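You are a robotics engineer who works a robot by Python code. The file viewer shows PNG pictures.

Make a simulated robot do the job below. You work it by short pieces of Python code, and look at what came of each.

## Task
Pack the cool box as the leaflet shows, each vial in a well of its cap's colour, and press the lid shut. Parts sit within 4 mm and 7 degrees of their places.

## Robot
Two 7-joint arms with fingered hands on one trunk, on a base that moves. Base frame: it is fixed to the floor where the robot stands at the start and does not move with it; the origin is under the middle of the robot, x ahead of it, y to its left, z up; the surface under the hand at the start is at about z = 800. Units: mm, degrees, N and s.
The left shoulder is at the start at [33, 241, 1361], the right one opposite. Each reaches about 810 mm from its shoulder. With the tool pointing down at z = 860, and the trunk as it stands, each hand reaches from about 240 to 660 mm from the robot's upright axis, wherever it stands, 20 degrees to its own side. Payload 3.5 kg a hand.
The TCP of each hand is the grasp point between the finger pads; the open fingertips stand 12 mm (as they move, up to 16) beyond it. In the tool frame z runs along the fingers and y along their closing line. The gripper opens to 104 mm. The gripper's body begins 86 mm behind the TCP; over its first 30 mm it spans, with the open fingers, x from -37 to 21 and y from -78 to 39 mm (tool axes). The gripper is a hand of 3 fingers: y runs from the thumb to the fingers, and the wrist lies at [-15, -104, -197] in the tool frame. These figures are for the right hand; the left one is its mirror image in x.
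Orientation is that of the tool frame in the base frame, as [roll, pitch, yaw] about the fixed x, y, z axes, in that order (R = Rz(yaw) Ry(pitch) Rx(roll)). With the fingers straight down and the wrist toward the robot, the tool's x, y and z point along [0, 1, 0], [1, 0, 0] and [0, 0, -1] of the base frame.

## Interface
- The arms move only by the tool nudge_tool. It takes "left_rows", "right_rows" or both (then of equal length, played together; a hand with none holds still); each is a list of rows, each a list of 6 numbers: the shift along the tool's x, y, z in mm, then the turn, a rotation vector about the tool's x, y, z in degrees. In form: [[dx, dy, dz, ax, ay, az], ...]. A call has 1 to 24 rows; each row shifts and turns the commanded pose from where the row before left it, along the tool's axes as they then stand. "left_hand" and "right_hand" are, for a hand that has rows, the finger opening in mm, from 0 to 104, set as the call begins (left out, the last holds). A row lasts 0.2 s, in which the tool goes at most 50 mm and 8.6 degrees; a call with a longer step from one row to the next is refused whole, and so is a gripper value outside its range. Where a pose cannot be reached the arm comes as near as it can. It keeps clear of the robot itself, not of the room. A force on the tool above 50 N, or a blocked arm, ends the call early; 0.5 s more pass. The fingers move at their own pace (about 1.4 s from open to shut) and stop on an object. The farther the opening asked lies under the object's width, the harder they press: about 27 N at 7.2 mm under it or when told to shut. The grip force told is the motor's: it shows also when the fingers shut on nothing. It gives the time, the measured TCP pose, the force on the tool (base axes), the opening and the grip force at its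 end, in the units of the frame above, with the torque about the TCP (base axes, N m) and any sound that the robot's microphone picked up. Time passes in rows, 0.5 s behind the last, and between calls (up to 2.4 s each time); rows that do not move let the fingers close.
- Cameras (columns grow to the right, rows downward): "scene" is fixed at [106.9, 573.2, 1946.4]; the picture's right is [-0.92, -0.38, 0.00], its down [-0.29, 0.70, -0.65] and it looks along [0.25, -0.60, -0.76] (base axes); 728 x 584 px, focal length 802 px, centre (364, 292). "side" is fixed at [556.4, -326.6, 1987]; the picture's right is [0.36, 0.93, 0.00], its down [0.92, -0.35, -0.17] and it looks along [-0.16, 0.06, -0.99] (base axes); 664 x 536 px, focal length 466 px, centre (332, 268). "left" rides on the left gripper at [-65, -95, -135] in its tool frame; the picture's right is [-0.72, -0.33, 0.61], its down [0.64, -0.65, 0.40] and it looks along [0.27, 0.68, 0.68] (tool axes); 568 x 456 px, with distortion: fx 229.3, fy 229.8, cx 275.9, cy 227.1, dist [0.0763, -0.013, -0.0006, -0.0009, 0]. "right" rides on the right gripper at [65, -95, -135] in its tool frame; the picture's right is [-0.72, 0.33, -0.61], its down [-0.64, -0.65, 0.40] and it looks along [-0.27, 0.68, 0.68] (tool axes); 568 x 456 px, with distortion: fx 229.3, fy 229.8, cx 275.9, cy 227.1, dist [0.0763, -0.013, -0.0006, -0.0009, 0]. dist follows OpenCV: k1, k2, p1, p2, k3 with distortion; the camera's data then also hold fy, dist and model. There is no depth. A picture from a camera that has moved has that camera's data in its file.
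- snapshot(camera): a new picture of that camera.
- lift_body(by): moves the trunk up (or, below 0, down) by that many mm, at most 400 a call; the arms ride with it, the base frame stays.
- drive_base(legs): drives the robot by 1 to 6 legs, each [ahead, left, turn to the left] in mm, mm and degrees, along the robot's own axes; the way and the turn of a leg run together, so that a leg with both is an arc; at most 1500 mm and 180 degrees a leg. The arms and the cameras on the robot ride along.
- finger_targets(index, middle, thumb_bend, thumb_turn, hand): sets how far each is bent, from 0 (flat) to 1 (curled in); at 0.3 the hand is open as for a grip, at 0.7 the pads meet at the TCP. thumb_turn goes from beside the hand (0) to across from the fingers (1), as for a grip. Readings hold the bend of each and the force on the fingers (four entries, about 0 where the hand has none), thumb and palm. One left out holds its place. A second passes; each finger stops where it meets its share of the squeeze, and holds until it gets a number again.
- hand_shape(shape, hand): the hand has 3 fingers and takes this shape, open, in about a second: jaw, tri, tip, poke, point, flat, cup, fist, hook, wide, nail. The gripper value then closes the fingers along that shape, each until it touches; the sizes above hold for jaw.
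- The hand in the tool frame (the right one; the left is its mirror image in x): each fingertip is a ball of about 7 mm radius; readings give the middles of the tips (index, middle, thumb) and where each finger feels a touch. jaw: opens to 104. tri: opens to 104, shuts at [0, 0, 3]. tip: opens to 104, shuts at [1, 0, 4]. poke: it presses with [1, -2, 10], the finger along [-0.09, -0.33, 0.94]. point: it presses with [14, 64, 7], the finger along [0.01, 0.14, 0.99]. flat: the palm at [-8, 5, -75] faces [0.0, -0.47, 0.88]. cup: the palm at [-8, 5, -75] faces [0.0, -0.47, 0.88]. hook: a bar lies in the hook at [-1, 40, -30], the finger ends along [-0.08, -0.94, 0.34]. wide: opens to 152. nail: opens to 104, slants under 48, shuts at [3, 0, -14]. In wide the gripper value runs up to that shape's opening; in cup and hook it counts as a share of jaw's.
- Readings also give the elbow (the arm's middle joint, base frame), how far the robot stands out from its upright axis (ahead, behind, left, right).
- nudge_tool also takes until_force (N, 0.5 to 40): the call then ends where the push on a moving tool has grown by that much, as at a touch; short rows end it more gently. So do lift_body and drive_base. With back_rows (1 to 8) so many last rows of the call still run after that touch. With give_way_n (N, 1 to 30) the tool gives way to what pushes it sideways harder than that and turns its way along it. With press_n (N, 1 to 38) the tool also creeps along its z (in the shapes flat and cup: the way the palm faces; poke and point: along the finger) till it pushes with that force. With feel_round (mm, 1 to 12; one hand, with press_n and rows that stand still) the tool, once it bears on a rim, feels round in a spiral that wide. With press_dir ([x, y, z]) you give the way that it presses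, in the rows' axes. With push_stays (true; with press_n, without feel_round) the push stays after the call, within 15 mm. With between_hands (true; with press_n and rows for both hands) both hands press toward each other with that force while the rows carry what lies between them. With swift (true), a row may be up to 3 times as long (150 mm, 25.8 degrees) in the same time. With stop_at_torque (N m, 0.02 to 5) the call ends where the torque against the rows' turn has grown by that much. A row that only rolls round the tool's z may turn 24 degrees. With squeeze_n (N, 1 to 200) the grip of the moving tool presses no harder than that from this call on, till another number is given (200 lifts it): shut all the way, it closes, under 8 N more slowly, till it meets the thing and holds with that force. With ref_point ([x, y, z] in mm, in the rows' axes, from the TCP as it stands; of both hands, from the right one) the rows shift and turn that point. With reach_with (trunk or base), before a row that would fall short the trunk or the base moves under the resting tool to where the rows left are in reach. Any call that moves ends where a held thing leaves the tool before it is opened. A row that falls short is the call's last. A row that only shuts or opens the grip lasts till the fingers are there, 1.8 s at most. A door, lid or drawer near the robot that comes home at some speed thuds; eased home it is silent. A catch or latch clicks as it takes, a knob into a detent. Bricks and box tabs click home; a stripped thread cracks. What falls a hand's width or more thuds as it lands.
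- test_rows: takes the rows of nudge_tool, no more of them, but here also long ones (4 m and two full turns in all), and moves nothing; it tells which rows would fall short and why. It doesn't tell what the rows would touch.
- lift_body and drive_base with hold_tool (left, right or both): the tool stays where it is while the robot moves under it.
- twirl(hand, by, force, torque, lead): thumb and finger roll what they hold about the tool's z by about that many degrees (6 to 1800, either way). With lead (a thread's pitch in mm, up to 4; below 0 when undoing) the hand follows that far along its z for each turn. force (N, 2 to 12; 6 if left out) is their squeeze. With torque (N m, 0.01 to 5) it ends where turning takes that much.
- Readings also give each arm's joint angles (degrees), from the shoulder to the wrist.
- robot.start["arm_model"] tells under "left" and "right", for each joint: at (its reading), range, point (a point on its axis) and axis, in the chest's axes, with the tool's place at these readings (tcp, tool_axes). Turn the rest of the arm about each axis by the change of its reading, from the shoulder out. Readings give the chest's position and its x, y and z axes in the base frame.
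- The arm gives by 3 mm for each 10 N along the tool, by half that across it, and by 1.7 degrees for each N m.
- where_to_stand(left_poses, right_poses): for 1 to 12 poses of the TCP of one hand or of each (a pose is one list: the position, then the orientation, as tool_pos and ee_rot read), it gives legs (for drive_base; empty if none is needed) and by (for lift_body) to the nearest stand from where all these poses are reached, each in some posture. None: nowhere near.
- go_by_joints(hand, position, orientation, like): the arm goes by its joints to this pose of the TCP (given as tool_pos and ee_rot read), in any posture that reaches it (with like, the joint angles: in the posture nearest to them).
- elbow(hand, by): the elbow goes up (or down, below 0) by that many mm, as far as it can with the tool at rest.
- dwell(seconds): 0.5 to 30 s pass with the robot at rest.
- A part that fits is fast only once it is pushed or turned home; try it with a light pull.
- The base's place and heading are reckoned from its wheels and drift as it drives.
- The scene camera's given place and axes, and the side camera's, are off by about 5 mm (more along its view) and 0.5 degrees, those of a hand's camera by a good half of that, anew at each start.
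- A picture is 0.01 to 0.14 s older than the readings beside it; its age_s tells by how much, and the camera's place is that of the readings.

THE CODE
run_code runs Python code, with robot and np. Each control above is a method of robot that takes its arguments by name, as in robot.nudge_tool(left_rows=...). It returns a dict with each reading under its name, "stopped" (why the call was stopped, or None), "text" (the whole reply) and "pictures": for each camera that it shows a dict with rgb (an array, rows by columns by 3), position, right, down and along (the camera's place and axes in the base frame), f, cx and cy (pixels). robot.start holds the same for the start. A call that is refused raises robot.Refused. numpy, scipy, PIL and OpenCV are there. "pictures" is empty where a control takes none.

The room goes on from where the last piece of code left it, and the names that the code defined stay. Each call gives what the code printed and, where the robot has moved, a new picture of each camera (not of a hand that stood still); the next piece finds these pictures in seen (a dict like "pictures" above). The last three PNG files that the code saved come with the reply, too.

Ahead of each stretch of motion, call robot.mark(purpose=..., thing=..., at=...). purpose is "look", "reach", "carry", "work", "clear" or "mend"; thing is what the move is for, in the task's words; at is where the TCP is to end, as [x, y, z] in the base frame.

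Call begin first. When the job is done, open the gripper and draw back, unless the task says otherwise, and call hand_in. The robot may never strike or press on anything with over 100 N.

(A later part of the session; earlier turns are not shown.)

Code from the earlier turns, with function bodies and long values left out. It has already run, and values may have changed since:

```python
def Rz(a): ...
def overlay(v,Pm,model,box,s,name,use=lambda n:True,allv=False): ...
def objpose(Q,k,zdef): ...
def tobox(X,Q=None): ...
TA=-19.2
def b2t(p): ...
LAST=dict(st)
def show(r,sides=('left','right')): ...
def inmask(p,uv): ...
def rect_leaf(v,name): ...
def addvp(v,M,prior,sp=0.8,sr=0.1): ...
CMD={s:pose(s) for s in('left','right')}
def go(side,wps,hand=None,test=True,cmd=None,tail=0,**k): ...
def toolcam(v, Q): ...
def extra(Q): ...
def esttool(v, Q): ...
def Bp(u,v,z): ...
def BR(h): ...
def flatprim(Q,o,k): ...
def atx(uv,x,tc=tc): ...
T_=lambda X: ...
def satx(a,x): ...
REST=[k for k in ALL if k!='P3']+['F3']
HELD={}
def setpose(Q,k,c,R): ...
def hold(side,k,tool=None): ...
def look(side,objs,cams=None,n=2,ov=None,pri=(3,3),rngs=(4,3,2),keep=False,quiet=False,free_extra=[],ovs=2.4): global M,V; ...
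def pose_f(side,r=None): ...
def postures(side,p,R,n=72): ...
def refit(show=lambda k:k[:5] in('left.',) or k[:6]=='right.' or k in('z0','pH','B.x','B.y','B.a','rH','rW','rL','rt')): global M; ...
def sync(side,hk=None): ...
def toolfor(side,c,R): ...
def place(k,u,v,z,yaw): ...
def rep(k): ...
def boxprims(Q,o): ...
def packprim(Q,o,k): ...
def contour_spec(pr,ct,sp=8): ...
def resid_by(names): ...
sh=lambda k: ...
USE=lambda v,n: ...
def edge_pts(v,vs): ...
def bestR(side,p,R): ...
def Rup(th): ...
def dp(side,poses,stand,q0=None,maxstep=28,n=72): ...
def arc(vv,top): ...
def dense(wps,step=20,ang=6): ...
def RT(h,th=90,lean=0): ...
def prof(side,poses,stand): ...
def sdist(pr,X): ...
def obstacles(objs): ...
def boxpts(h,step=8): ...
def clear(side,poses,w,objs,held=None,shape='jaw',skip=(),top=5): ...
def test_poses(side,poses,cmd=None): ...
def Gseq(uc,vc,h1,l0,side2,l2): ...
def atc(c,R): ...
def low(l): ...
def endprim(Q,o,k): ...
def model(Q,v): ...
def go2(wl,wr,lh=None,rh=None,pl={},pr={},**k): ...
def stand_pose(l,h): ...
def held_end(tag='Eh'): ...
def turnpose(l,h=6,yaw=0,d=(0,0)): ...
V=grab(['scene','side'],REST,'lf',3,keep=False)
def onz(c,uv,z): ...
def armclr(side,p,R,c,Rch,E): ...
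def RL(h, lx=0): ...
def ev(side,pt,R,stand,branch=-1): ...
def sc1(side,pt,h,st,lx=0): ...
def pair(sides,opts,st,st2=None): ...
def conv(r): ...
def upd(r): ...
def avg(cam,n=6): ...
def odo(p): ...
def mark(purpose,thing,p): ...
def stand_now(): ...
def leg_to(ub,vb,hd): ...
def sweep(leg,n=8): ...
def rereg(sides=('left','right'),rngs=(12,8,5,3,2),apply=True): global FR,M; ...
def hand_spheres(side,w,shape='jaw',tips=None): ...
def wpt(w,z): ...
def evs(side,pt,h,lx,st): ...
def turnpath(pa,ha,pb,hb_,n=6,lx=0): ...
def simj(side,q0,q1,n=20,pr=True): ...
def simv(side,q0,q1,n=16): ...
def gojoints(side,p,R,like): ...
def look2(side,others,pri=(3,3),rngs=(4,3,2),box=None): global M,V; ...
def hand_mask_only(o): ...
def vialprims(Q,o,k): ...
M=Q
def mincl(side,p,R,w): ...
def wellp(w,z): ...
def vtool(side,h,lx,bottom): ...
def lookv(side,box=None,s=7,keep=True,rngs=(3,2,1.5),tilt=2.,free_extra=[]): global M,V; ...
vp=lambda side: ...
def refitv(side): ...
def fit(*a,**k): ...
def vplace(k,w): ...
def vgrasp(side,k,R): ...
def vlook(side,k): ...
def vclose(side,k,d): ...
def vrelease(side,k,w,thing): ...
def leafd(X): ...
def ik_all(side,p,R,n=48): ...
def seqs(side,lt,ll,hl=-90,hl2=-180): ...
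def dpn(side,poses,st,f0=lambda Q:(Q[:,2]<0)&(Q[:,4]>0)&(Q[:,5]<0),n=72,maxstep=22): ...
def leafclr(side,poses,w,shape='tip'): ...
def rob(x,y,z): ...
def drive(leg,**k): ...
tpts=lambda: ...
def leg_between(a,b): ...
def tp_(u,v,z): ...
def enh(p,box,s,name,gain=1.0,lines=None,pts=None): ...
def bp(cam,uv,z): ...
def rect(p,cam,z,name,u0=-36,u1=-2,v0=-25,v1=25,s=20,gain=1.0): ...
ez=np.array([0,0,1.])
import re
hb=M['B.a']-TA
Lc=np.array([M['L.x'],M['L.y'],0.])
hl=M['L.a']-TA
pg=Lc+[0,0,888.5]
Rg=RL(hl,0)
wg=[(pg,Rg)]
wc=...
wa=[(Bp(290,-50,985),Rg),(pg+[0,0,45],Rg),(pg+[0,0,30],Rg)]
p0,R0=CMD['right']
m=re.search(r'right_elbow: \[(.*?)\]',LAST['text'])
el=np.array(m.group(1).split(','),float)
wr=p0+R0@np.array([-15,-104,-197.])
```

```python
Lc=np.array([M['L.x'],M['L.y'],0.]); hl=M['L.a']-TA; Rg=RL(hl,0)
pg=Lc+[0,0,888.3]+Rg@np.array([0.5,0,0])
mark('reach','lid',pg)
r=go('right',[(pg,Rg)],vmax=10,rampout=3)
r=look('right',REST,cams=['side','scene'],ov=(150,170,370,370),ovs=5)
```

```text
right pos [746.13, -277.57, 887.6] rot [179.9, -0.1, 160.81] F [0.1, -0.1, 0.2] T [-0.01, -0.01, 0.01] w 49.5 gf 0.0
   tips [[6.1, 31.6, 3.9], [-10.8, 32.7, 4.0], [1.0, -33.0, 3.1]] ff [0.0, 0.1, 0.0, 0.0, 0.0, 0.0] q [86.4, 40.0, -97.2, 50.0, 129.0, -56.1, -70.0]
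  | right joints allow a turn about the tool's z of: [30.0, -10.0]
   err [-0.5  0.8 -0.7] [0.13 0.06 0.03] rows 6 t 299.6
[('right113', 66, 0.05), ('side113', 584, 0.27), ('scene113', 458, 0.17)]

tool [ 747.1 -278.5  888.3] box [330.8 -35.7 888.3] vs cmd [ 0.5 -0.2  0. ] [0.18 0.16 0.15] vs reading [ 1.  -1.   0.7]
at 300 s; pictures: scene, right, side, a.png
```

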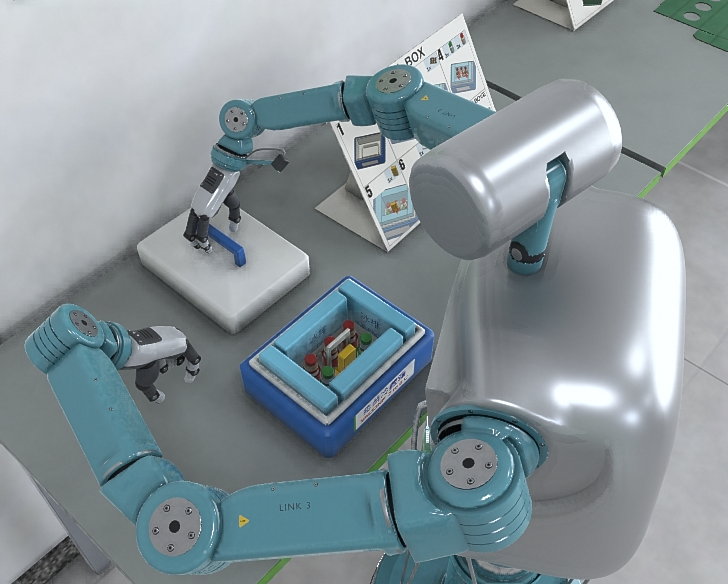

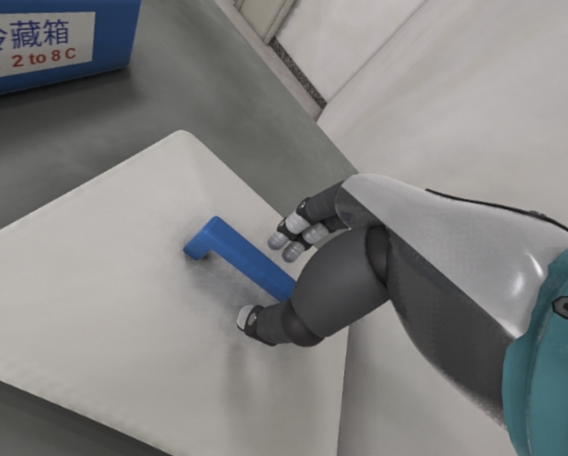

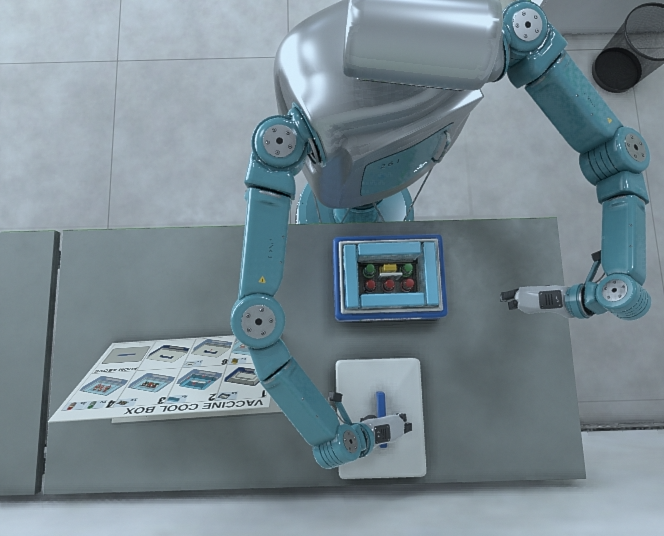

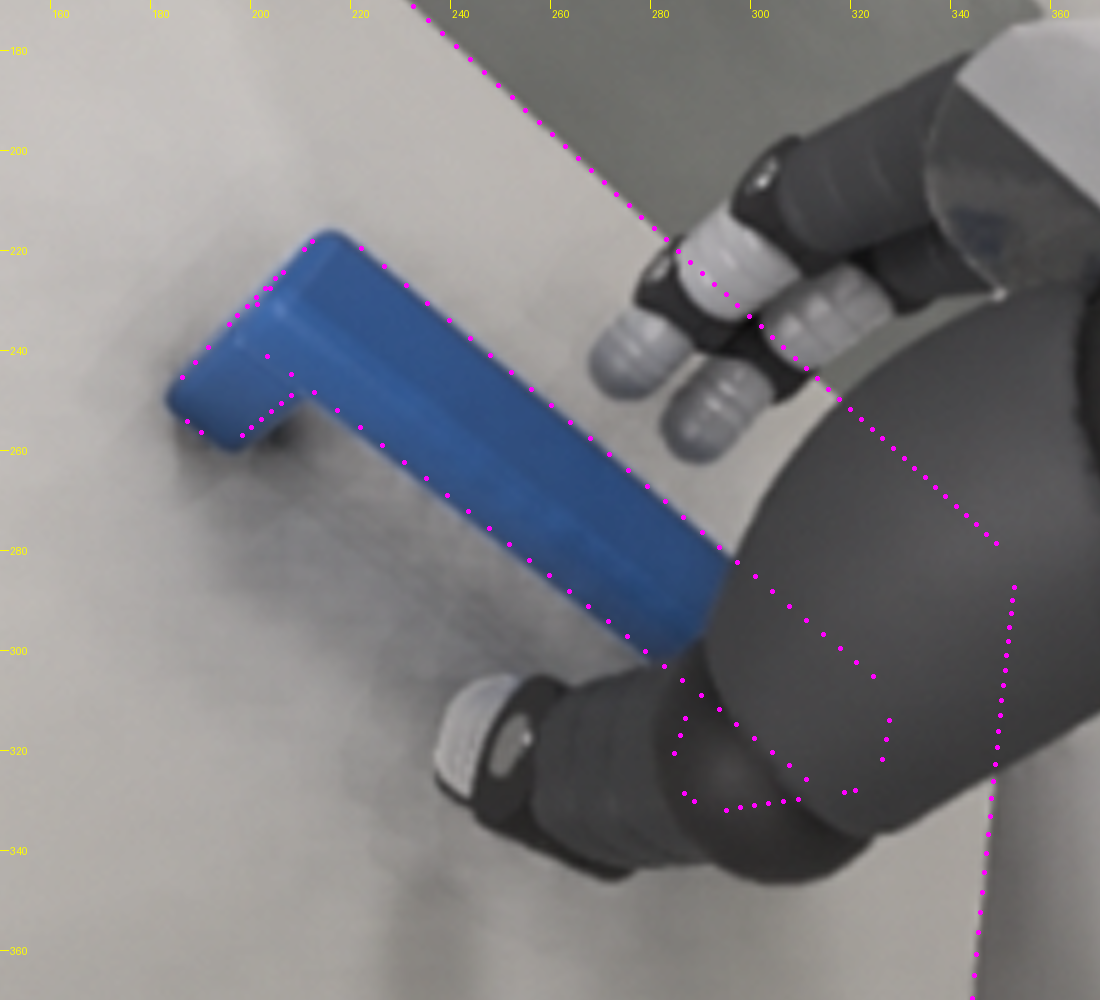

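```python
sync('right')
r=upd(robot.nudge_tool(right_rows=[[0,0,0,0,0,0]]*2,right_hand=0,squeeze_n=200))
show(r,'right') if False else print(r['text'][r['text'].find('right_tool_pos'):][:620])
r=look('right',REST,cams=['side','scene'],ov=(150,170,370,370),ovs=5,free_extra=['L.x','L.y','L.a'])
rep('L')
```

```text
right_tool_pos: [746.0, -274.4, 887.5]
right_ee_rot: [-179.7, 0.2, 161.0]
right_wrist_force: [-0.6, 1.0, -0.9]
right_mean force: [0.03, 0.04, 0.3]
right_ft_torque: [0.06, -0.06, 0.07]
right_grip_width: 9.7
right_finger_force: 26.6
right_shape: jaw
right_bend: [0.67, 0.66, 0.64, 1.0]
right_finger forces: [16.2, 9.9, 0.0, 0.1, 26.1, 0.0]
right_fingertips: [[5.4, 10.5, 4.0], [-10.6, 12.2, 3.9], [-0.2, -14.9, 2.5]]
right_touch: [[5.6, 7.0, 3.9], [-11.6, 7.0, 4.1], [0.2, -10.9, 3.0]]
right_joint angles: [86.5, 40.2, -97.5, 50.7, 128.5, -55.5, -69.5]
right_elbow: [461.7, -430.4, 1159.2]
right joints allow a turn about 
[('right114', 61, 0.11), ('side114', 588, 0.27), ('scene114', 453, 0.17)]
L.x 745.90±0.22; L.y -280.45±0.18; L.a 72.05±0.11
tool [ 747.  -278.2  887.6] box [330.6 -35.4 887.6] vs cmd [-0.1  0.4 -0.8] [-0.49 -0.32 -0.08] vs reading [ 0.3 -1.2  0.1]
L box [330.2 -37.9 800.1] yaw 91.10 tilt 0.00 0.00
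at 302 s; pictures: scene, right, side, a.png
```

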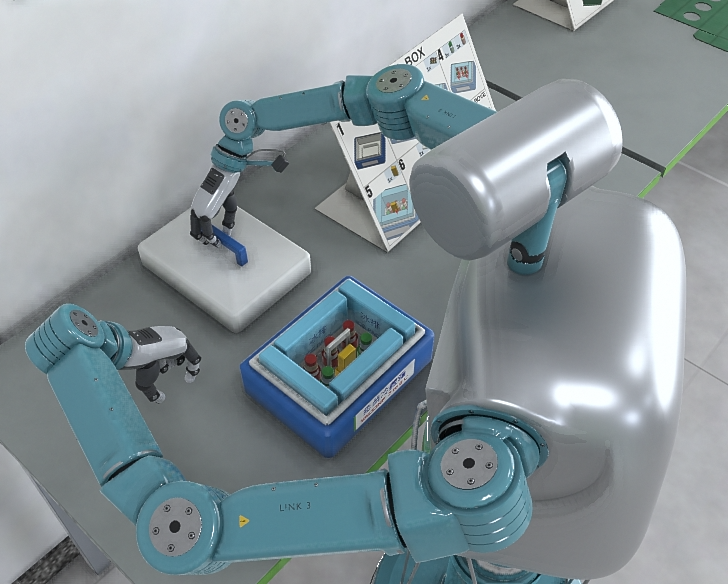

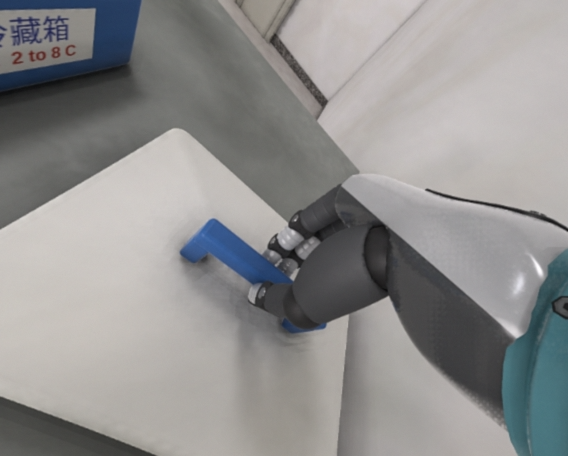

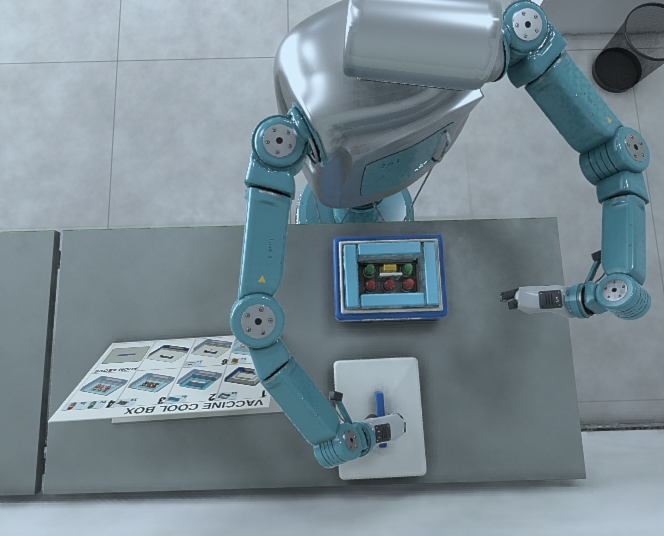

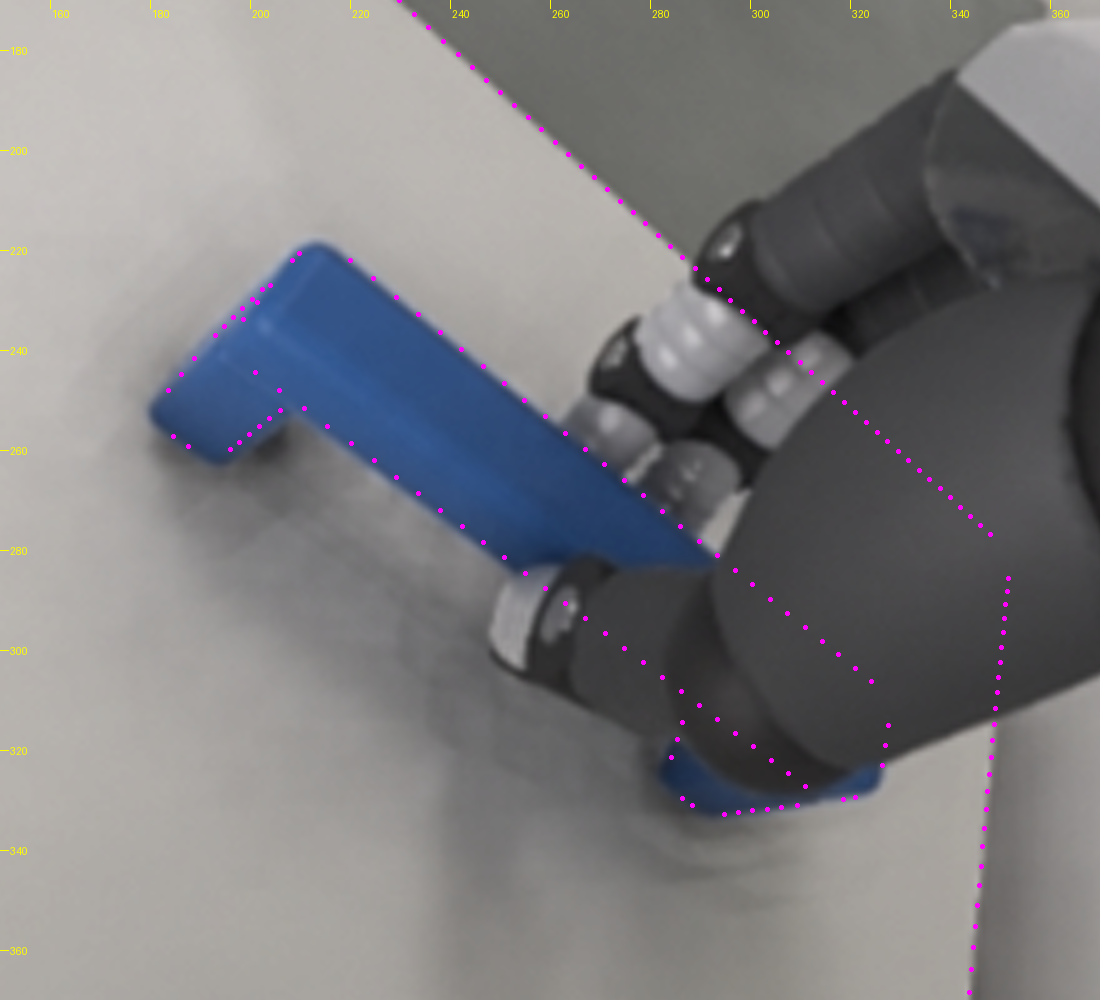

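```python
sync('right')
hold('right','L'); REST.remove('L')
print(HELD['right'])
p0,R0=CMD['right']
mark('carry','lid',Bp(0,0,970))
r=go('right',[(p0+50*ez,R0)],vmax=14,ramp=3,rampout=5,tail=2)
print(re.search(r'right_mean force.*',LAST['text']).group(0) if 'right_mean force' in LAST['text'] else '')
r=look('right',REST,cams=['side','scene'],ov=True,rngs=(7,5,3,2))
```

```text
(array([ 0.7254709 , -2.1311062 , 87.47167963]), array([[ 0.02090588,  0.9997712 , -0.00452723],
       [ 0.99977192, -0.02092524, -0.00427165],
       [-0.0043654 , -0.00443689, -0.99998063]]), 'L')
right pos [745.72, -278.87, 938.4] rot [-179.7, 0.2, 160.81] F [-0.1, 1.3, -3.4] T [-0.02, -0.01, 0.02] w 9.2 gf 27.2
   tips [[4.5, 11.7, 4.1], [-10.6, 12.2, 3.9], [-0.2, -14.9, 2.5]] ff [17.2, 8.6, 0.0, 0.0, 25.8, 0.0] q [93.6, 43.1, -99.8, 56.3, 128.0, -58.0, -64.2]
  | right joints allow a turn about the tool's z of: [30.0, -20.0]
   err [-1.3 -0.7  0.8] [-0.03  0.07 -0.04] rows 10 t 303.9
right_mean force: [-0.02, -0.12, -3.27]
[('right115', 76, 0.07), ('side115', 603, 0.29), ('scene115', 453, 0.2)]

held in tool [-1.5 -3.5 87.6] box frame [332.  -40.1 850.6] yaw 87.99 tilt -0.63 1.35 sig [np.float64(0.19), np.float64(0.19), np.float64(0.26), np.float64(0.1), np.float64(0.12), np.float64(0.14)]
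tool [ 746.6 -278.8  938.2] box [330.3 -36.1 938.2] vs cmd [-0.5 -0.6  0.7] [-0.01  0.15  0.05] vs reading [ 0.8  0.  -0.2]
at 304 s; pictures: scene, right, side, a.png
```

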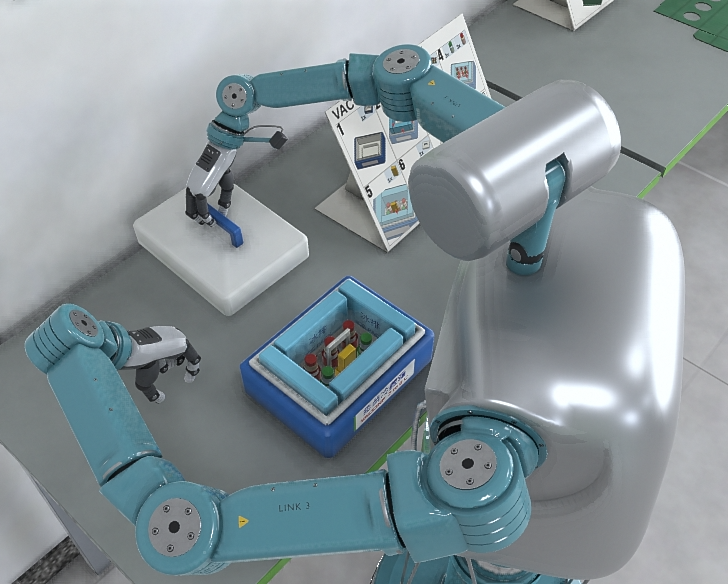

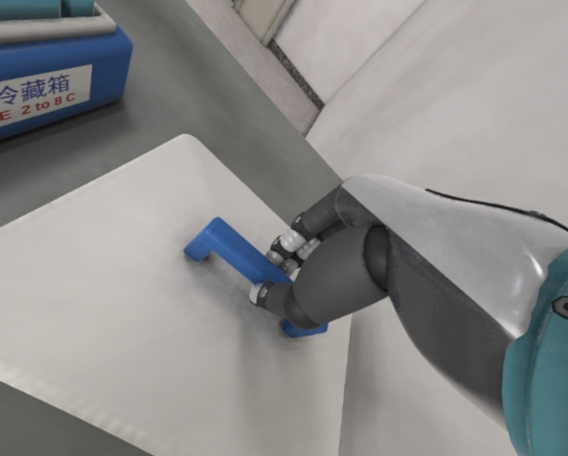

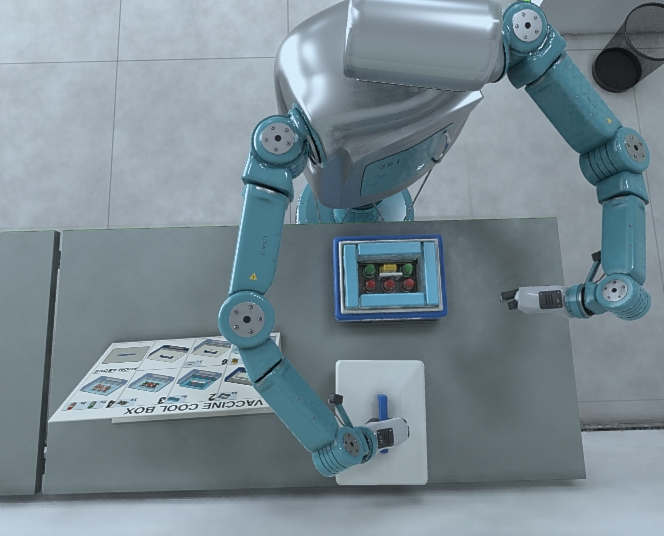

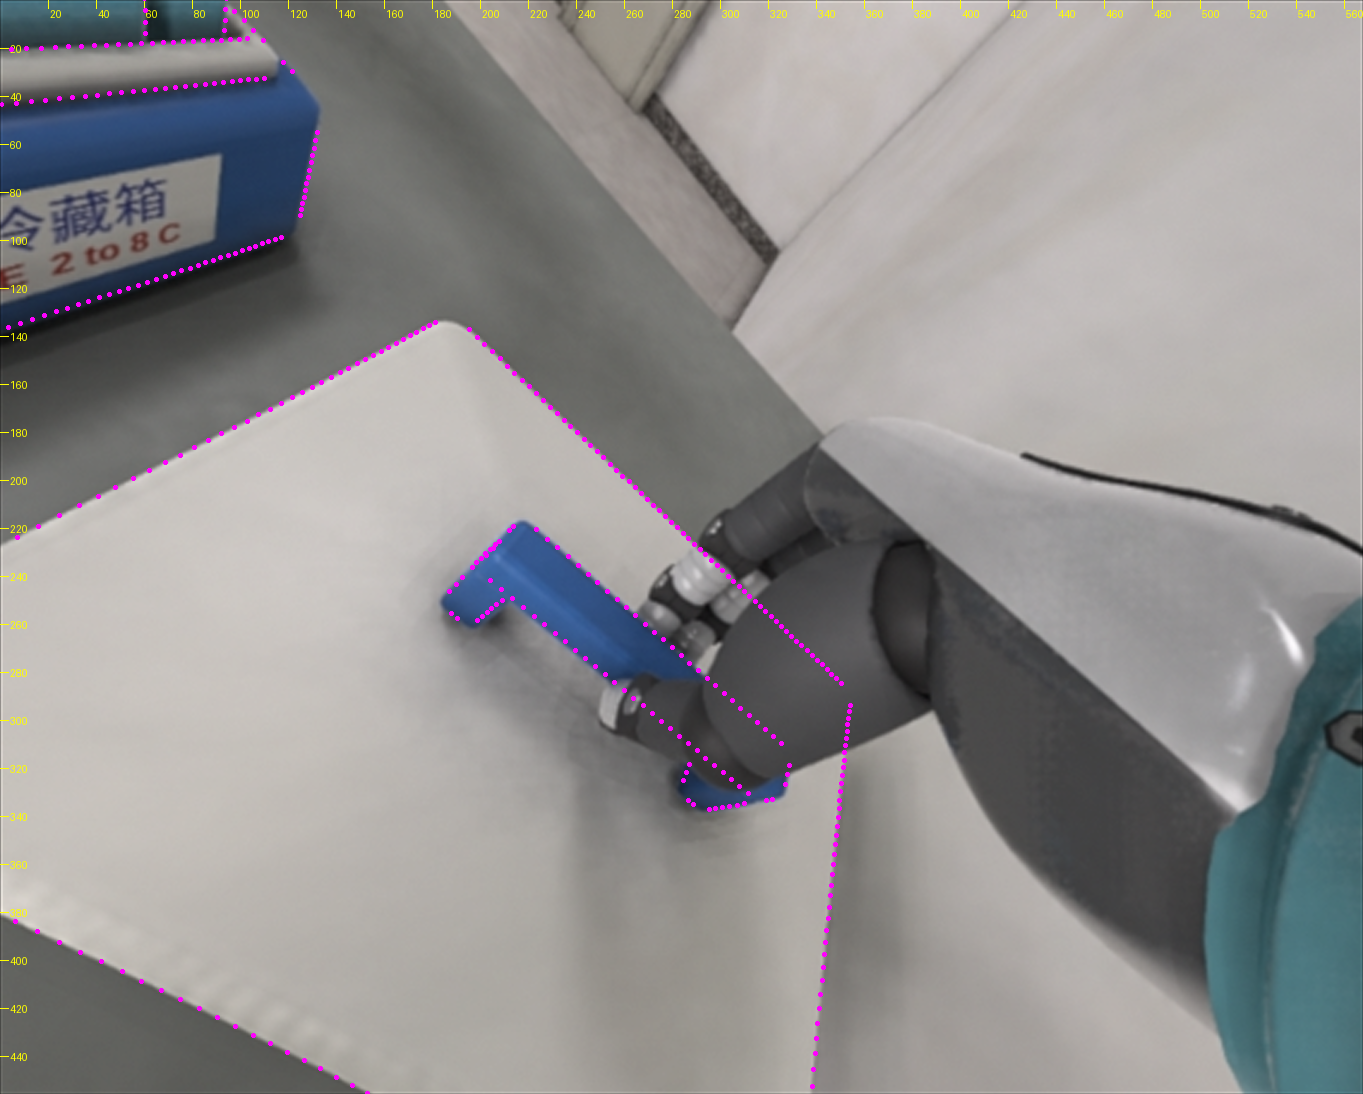

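```python
sync('right')
def tl_(u,v,z,yaw): return toolfor('right',Bp(u,v,z),Rz(M['B.a']+yaw))
wc=[tl_(322,-36,905,90),tl_(270,-30,932,100),tl_(154,-17,935,135),tl_(45,-5,935,170),tl_(0,0,930,180),tl_(0,0,915,180)]
hc,hR,_=HELD['right']
LP=(boxpts((101.2,133.8,26.2),12)+np.array([0,0,26.2]))@hR.T+hc
allp=dense([CMD['right']]+wc)
clear('right',allp[:-1],10,REST,LP,shape='jaw')
leafclr('right',allp,10,'jaw')
print('lid-leaf',min(leafd(p+LP@R.T).min() for p,R in allp))
Cl,radl,nml=hand_spheres('left',35,'tip'); Xl=CMD['left'][0]+Cl@CMD['left'][1].T
from scipy.spatial import cKDTree
T_=cKDTree(Xl); print('lid-left hand',min(T_.query(p+LP@R.T)[0].min() for p,R in allp))
go('right',wc+[tl_(0,0,878,180)],test='only',vmax=28,wmax=5.5,blend=30)
```

```text
held [-1.5 -3.5 87.6] box [332.  -40.1 850.6] yaw 87.99 tilt -0.63 1.35
clear: PN/held 22.9@21, PR/held 22.9@21, KBbar/held 23.0@21, PF/held 23.1@21, PL/held 23.2@21 of 22
leaf/wall 105 body [ -15.  -68. -149.] @ 0 of 23
lid-leaf 29.519762715146726
lid-left hand 74.70914903790276
22 every row is in reach
right fingertips at the last pose, as now bent (base frame): [[429.0, -136.0, 961.0], [433.0, -121.0, 961.0], [456.0, -139.0, 962.0]]
at 304 s; pictures: scene, side
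```

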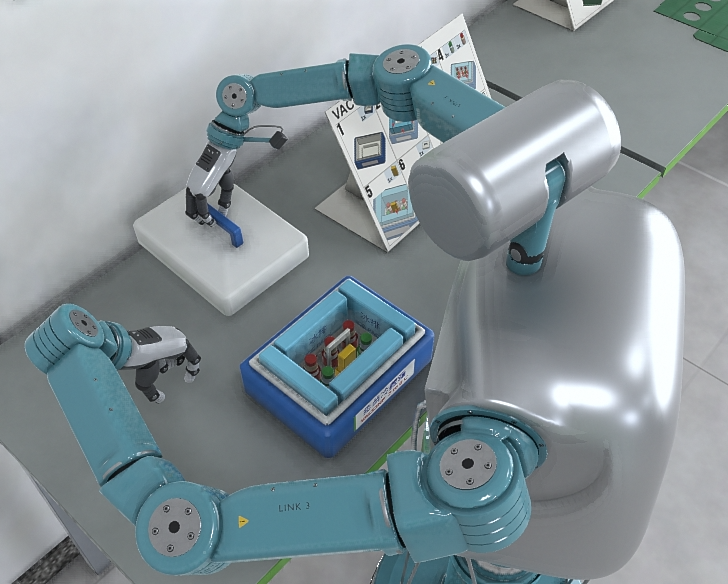

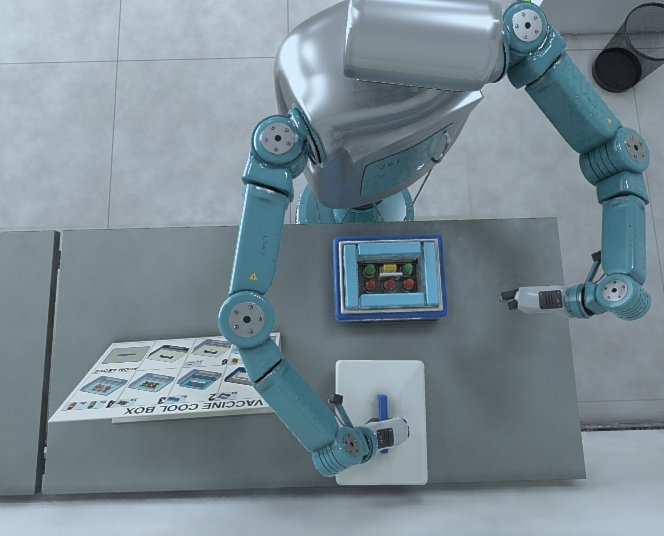

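```python
wc[-1]=tl_(0,0,918,180)
mark('carry','lid',tl_(0,0,881.7,180)[0])
r=go('right',wc,vmax=26,wmax=5.5,blend=30,ramp=4,rampout=4,tail=2)
r=look('right',REST,cams=['side','scene'],ov=True,rngs=(7,5,3,2))
```

```text
right pos [443.49, -135.98, 1005.4] rot [179.1, -0.2, -107.19] F [-0.4, 0.7, -4.0] T [0.02, 0.0, 0.0] w 8.9 gf 26.9
   tips [[4.6, 10.9, 4.2], [-12.4, 11.8, 3.8], [-1.4, -14.7, 3.6]] ff [16.6, 9.4, 0.0, 0.2, 26.0, 0.1] q [101.9, 38.1, -97.6, 111.4, 130.1, -81.6, -88.1]
  | right joints allow a turn about the tool's z of: [90.0, -120.0]
   err [-0.6  1.1 -0.3] [ 0.2  -0.24 -0.11] rows 25 t 309.5
[('right116', 46, 0.07), ('side116', 73, 0.11), ('scene116', 83, 0.28)]

held in tool [-1.7 -3.9 87.4] box frame [ -1.3  -2.  916.5] yaw 182.05 tilt 0.54 0.05 sig [np.float64(0.22), np.float64(0.23), np.float64(0.33), np.float64(0.11), np.float64(0.16), np.float64(0.22)]
tool [ 441.8 -138.9 1004. ] box [  -3.4   -3.3 1004. ] vs cmd [-2.2 -1.8 -1.7] [ 0.15  0.01 -0.04] vs reading [-1.7 -2.9 -1.4]
at 310 s; pictures: scene, right, side, a.png
```

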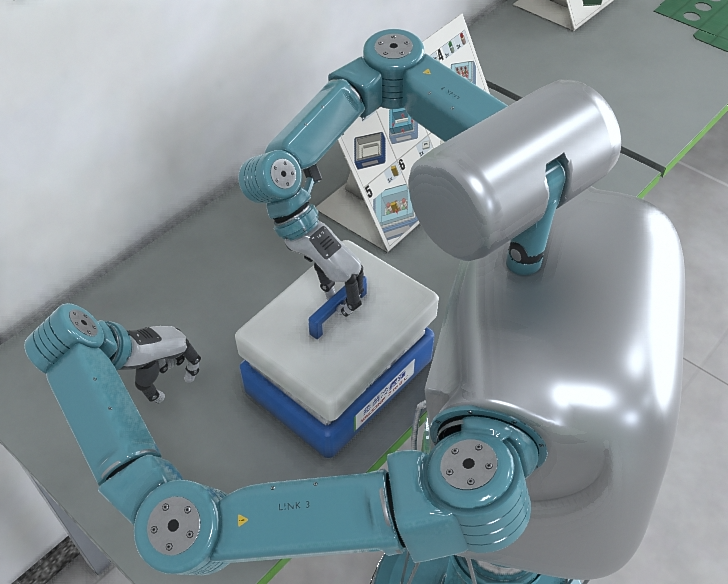

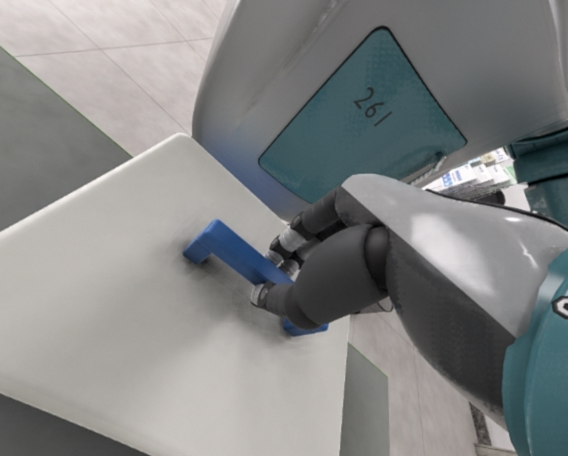

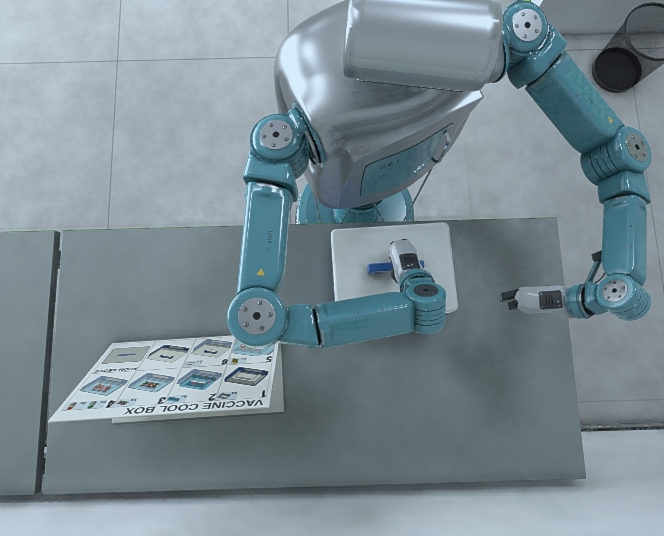

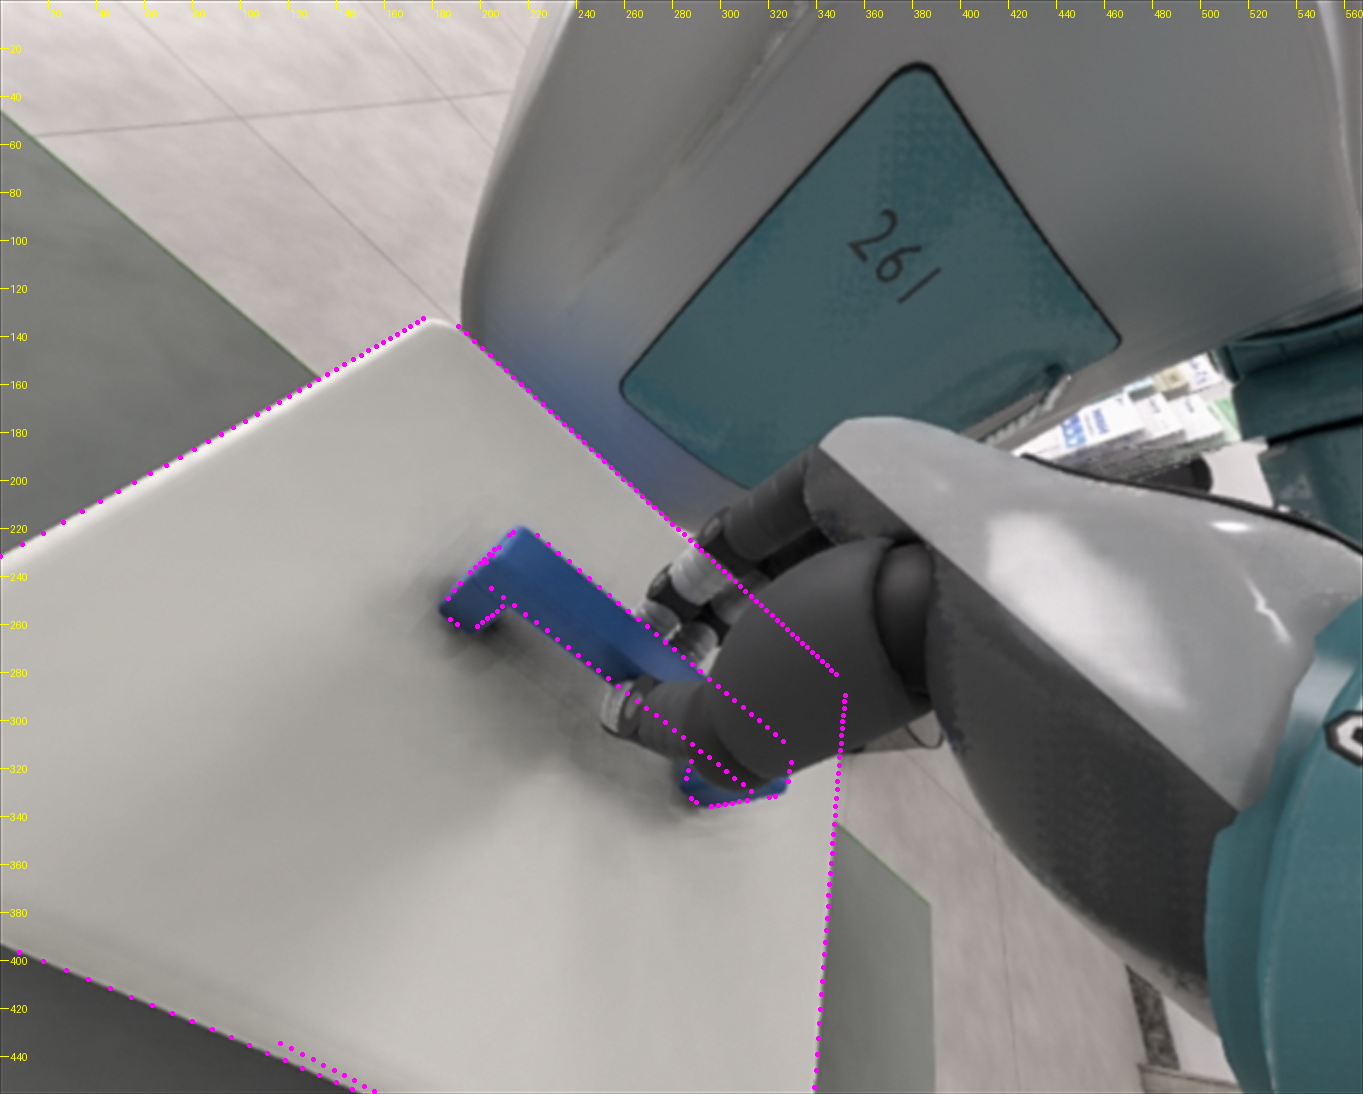

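```python
Vr=dict(V)
def lidlook(u,v,z,yaw,box=(220,50,440,260),s=5,rngs=(4,3,2)):
    fr=place('L',u,v,z,yaw)
    look('left',REST+['L'],cams=['side','scene'],free_extra=fr,ov=box,ovs=s,rngs=rngs)
    rep('L')
lidlook(-1.3,-2,916.5,182.05)
overlay(V['scene'],M,model,(220,225,450,470),4.5,'b.png')
overlay(V['side'],M,model,(315,205,475,335),7,'c.png')
```

```text
[('left117', 114, 0.13), ('side117', 73, 0.08), ('scene117', 82, 0.27)]
L.x 444.22±0.19; L.y -138.38±0.23; L.z 916.61±0.29; L.a 163.00±0.12; L.rx 0.51±0.14; L.ry 0.25±0.17
tool [606.2  83.1 983.4] box [ 79.5 260.2 983.4] vs cmd [-0.4  0.4 -1.6] [-0.07  0.33  0.29] vs reading [ 0.1 -1.5  0.4]
L box [ -1.3  -2.1 916.6] yaw 182.05 tilt 0.51 0.25
at 310 s; pictures: a.png, b.png, c.png
```

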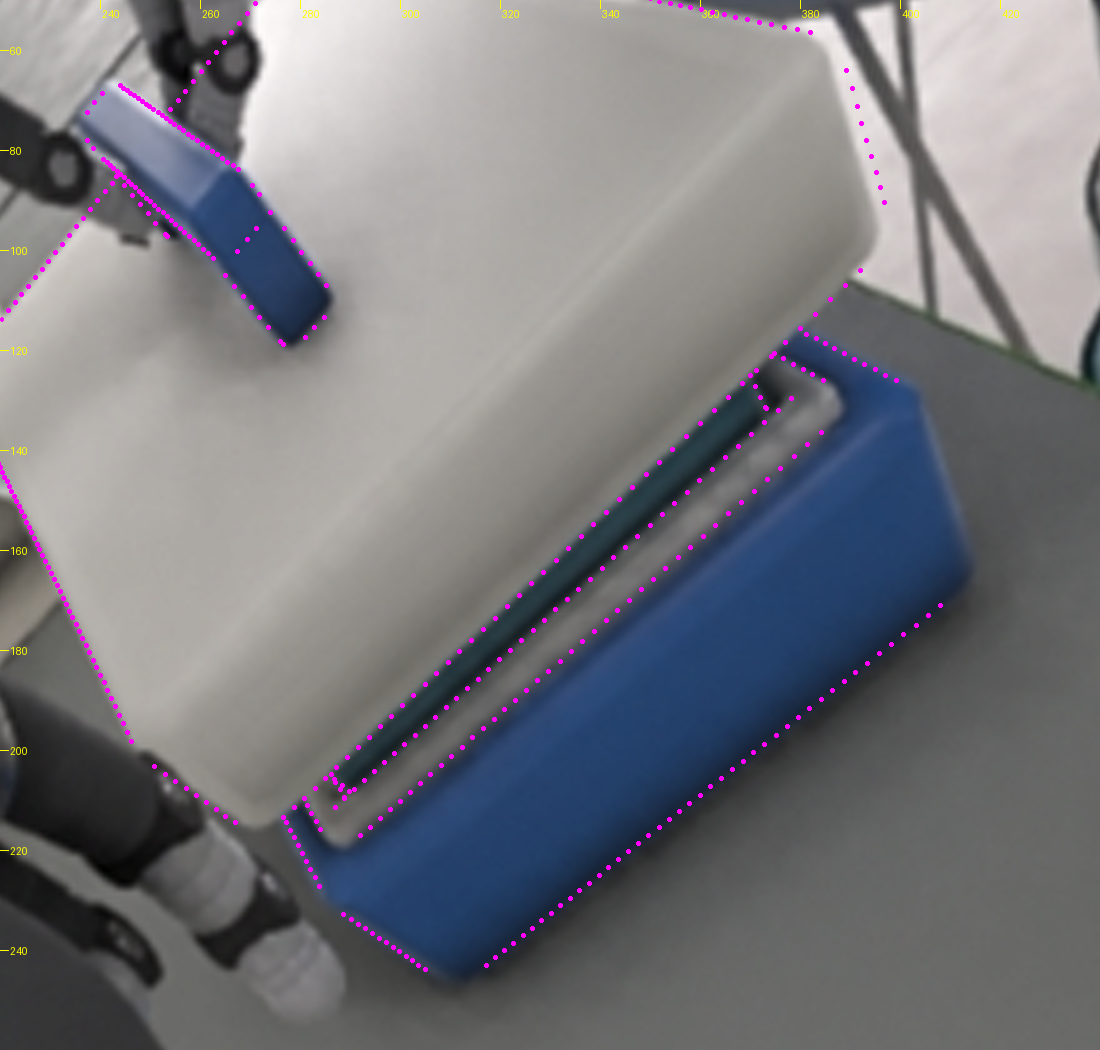

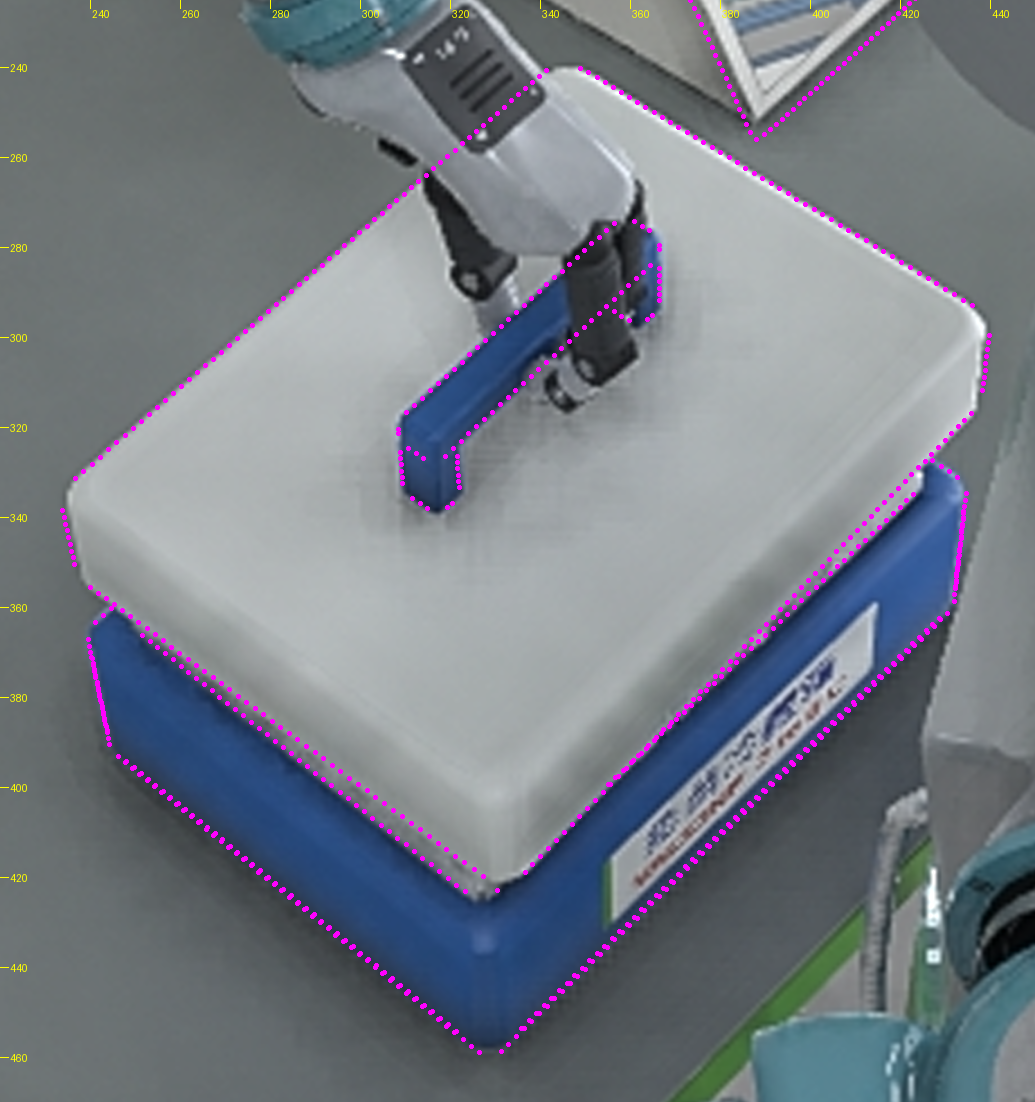

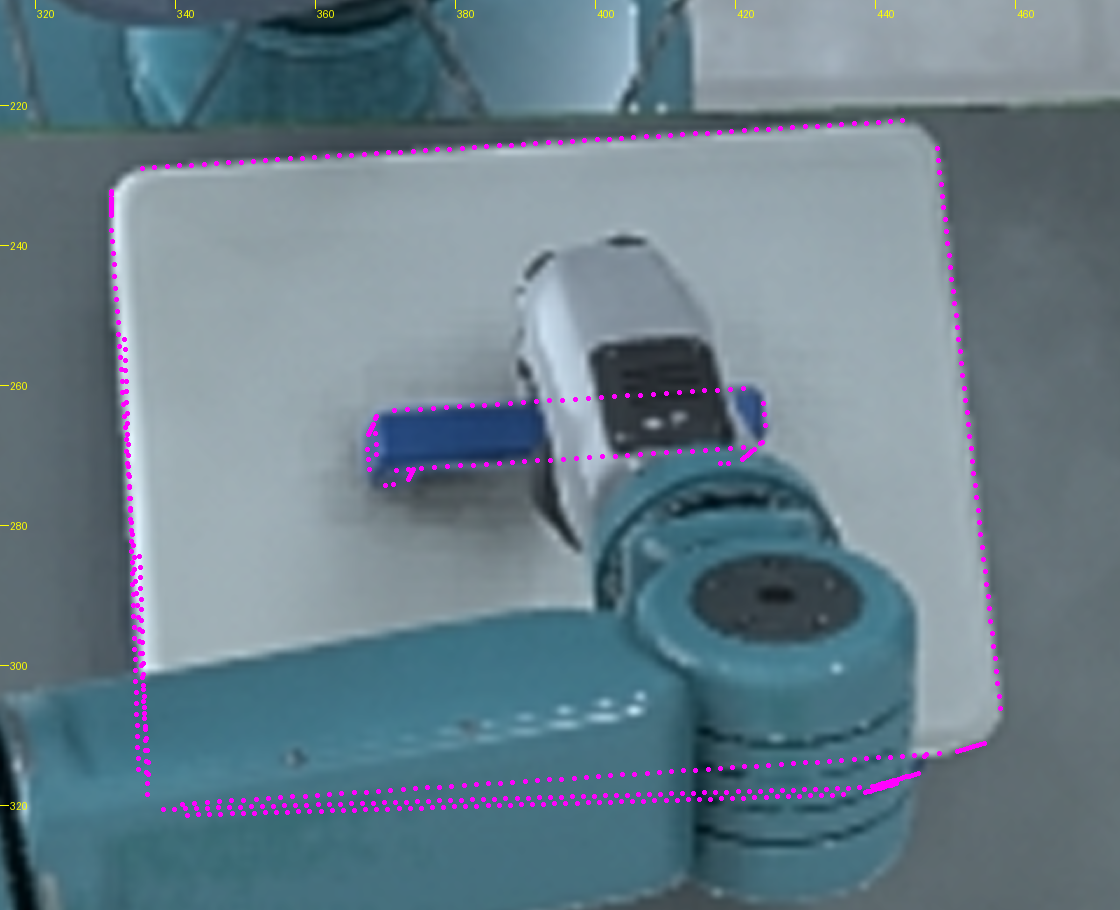

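```python
V.update(Vr); sync('right')
w=[tl_(0,0,912,180),tl_(0,0,894,180)]
r=go('right',w,vmax=5,wmax=1.2,blend=1,until_force=3)
r=look('right',REST,cams=['side','scene'],rngs=(5,3,2))
Vr=dict(V)
hk=[o for o in V['right']['objs'] if 'h' in o and o[0]=='L'][0]
c,R=objpose(M,hk,0); cb=tobox(c)
lidlook(cb[0],cb[1],cb[2],M[hk+'.a']-M['B.a'])
```

```text
held [-1.7 -3.9 87.4] box [ -1.3  -2.  916.5] yaw 182.05 tilt 0.54 0.05
right pos [444.09, -135.88, 981.1] rot [178.9, 0.4, -108.89] F [0.4, 0.5, -3.2] T [0.0, 0.01, -0.04] w 9.5 gf 26.9
   tips [[2.4, 10.3, 3.8], [-12.0, 10.9, 3.3], [-0.2, -15.1, 2.8]] ff [17.4, 7.4, 0.0, 0.0, 25.1, 0.0] q [99.0, 38.7, -98.5, 111.3, 127.2, -78.9, -88.4]
  | right joints allow a turn about the tool's z of: [80.0, -130.0]
   err [ 0.6  2.2 -0.4] [ 0.16 -0.12  0.27] rows 8 t 311.7
[('right118', 46, 0.1), ('side118', 71, 0.13), ('scene118', 88, 0.31)]

held in tool [-3.1 -3.1 87.4] box frame [ -1.    1.8 893.7] yaw 174.01 tilt -1.17 -0.82 sig [np.float64(0.22), np.float64(0.23), np.float64(0.34), np.float64(0.13), np.float64(0.15), np.float64(0.21)]
tool [ 443.2 -137.8  981.1] box [ -2.4  -1.8 981.1] vs cmd [-0.2  0.3 -0.4] [ 0.14 -0.1   0.33] vs reading [-0.9 -1.9 -0. ]
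[('left119', 99, 0.2), ('side119', 71, 0.14), ('scene119', 88, 0.28)]
L.x 445.67±0.21; L.y -134.86±0.23; L.z 893.80±0.35; L.a 154.95±0.11; L.rx -1.02±0.13; L.ry -0.69±0.18
tool [606.1  83.8 983.9] box [ 79.2 260.8 983.9] vs cmd [-0.5  1.1 -1.1] [-0.03  0.33  0.28] vs reading [ 0.1 -0.9  0.9]
L box [ -1.1   1.7 893.8] yaw 174.00 tilt -1.02 -0.69
at 312 s; pictures: scene, right, side, a.png
```

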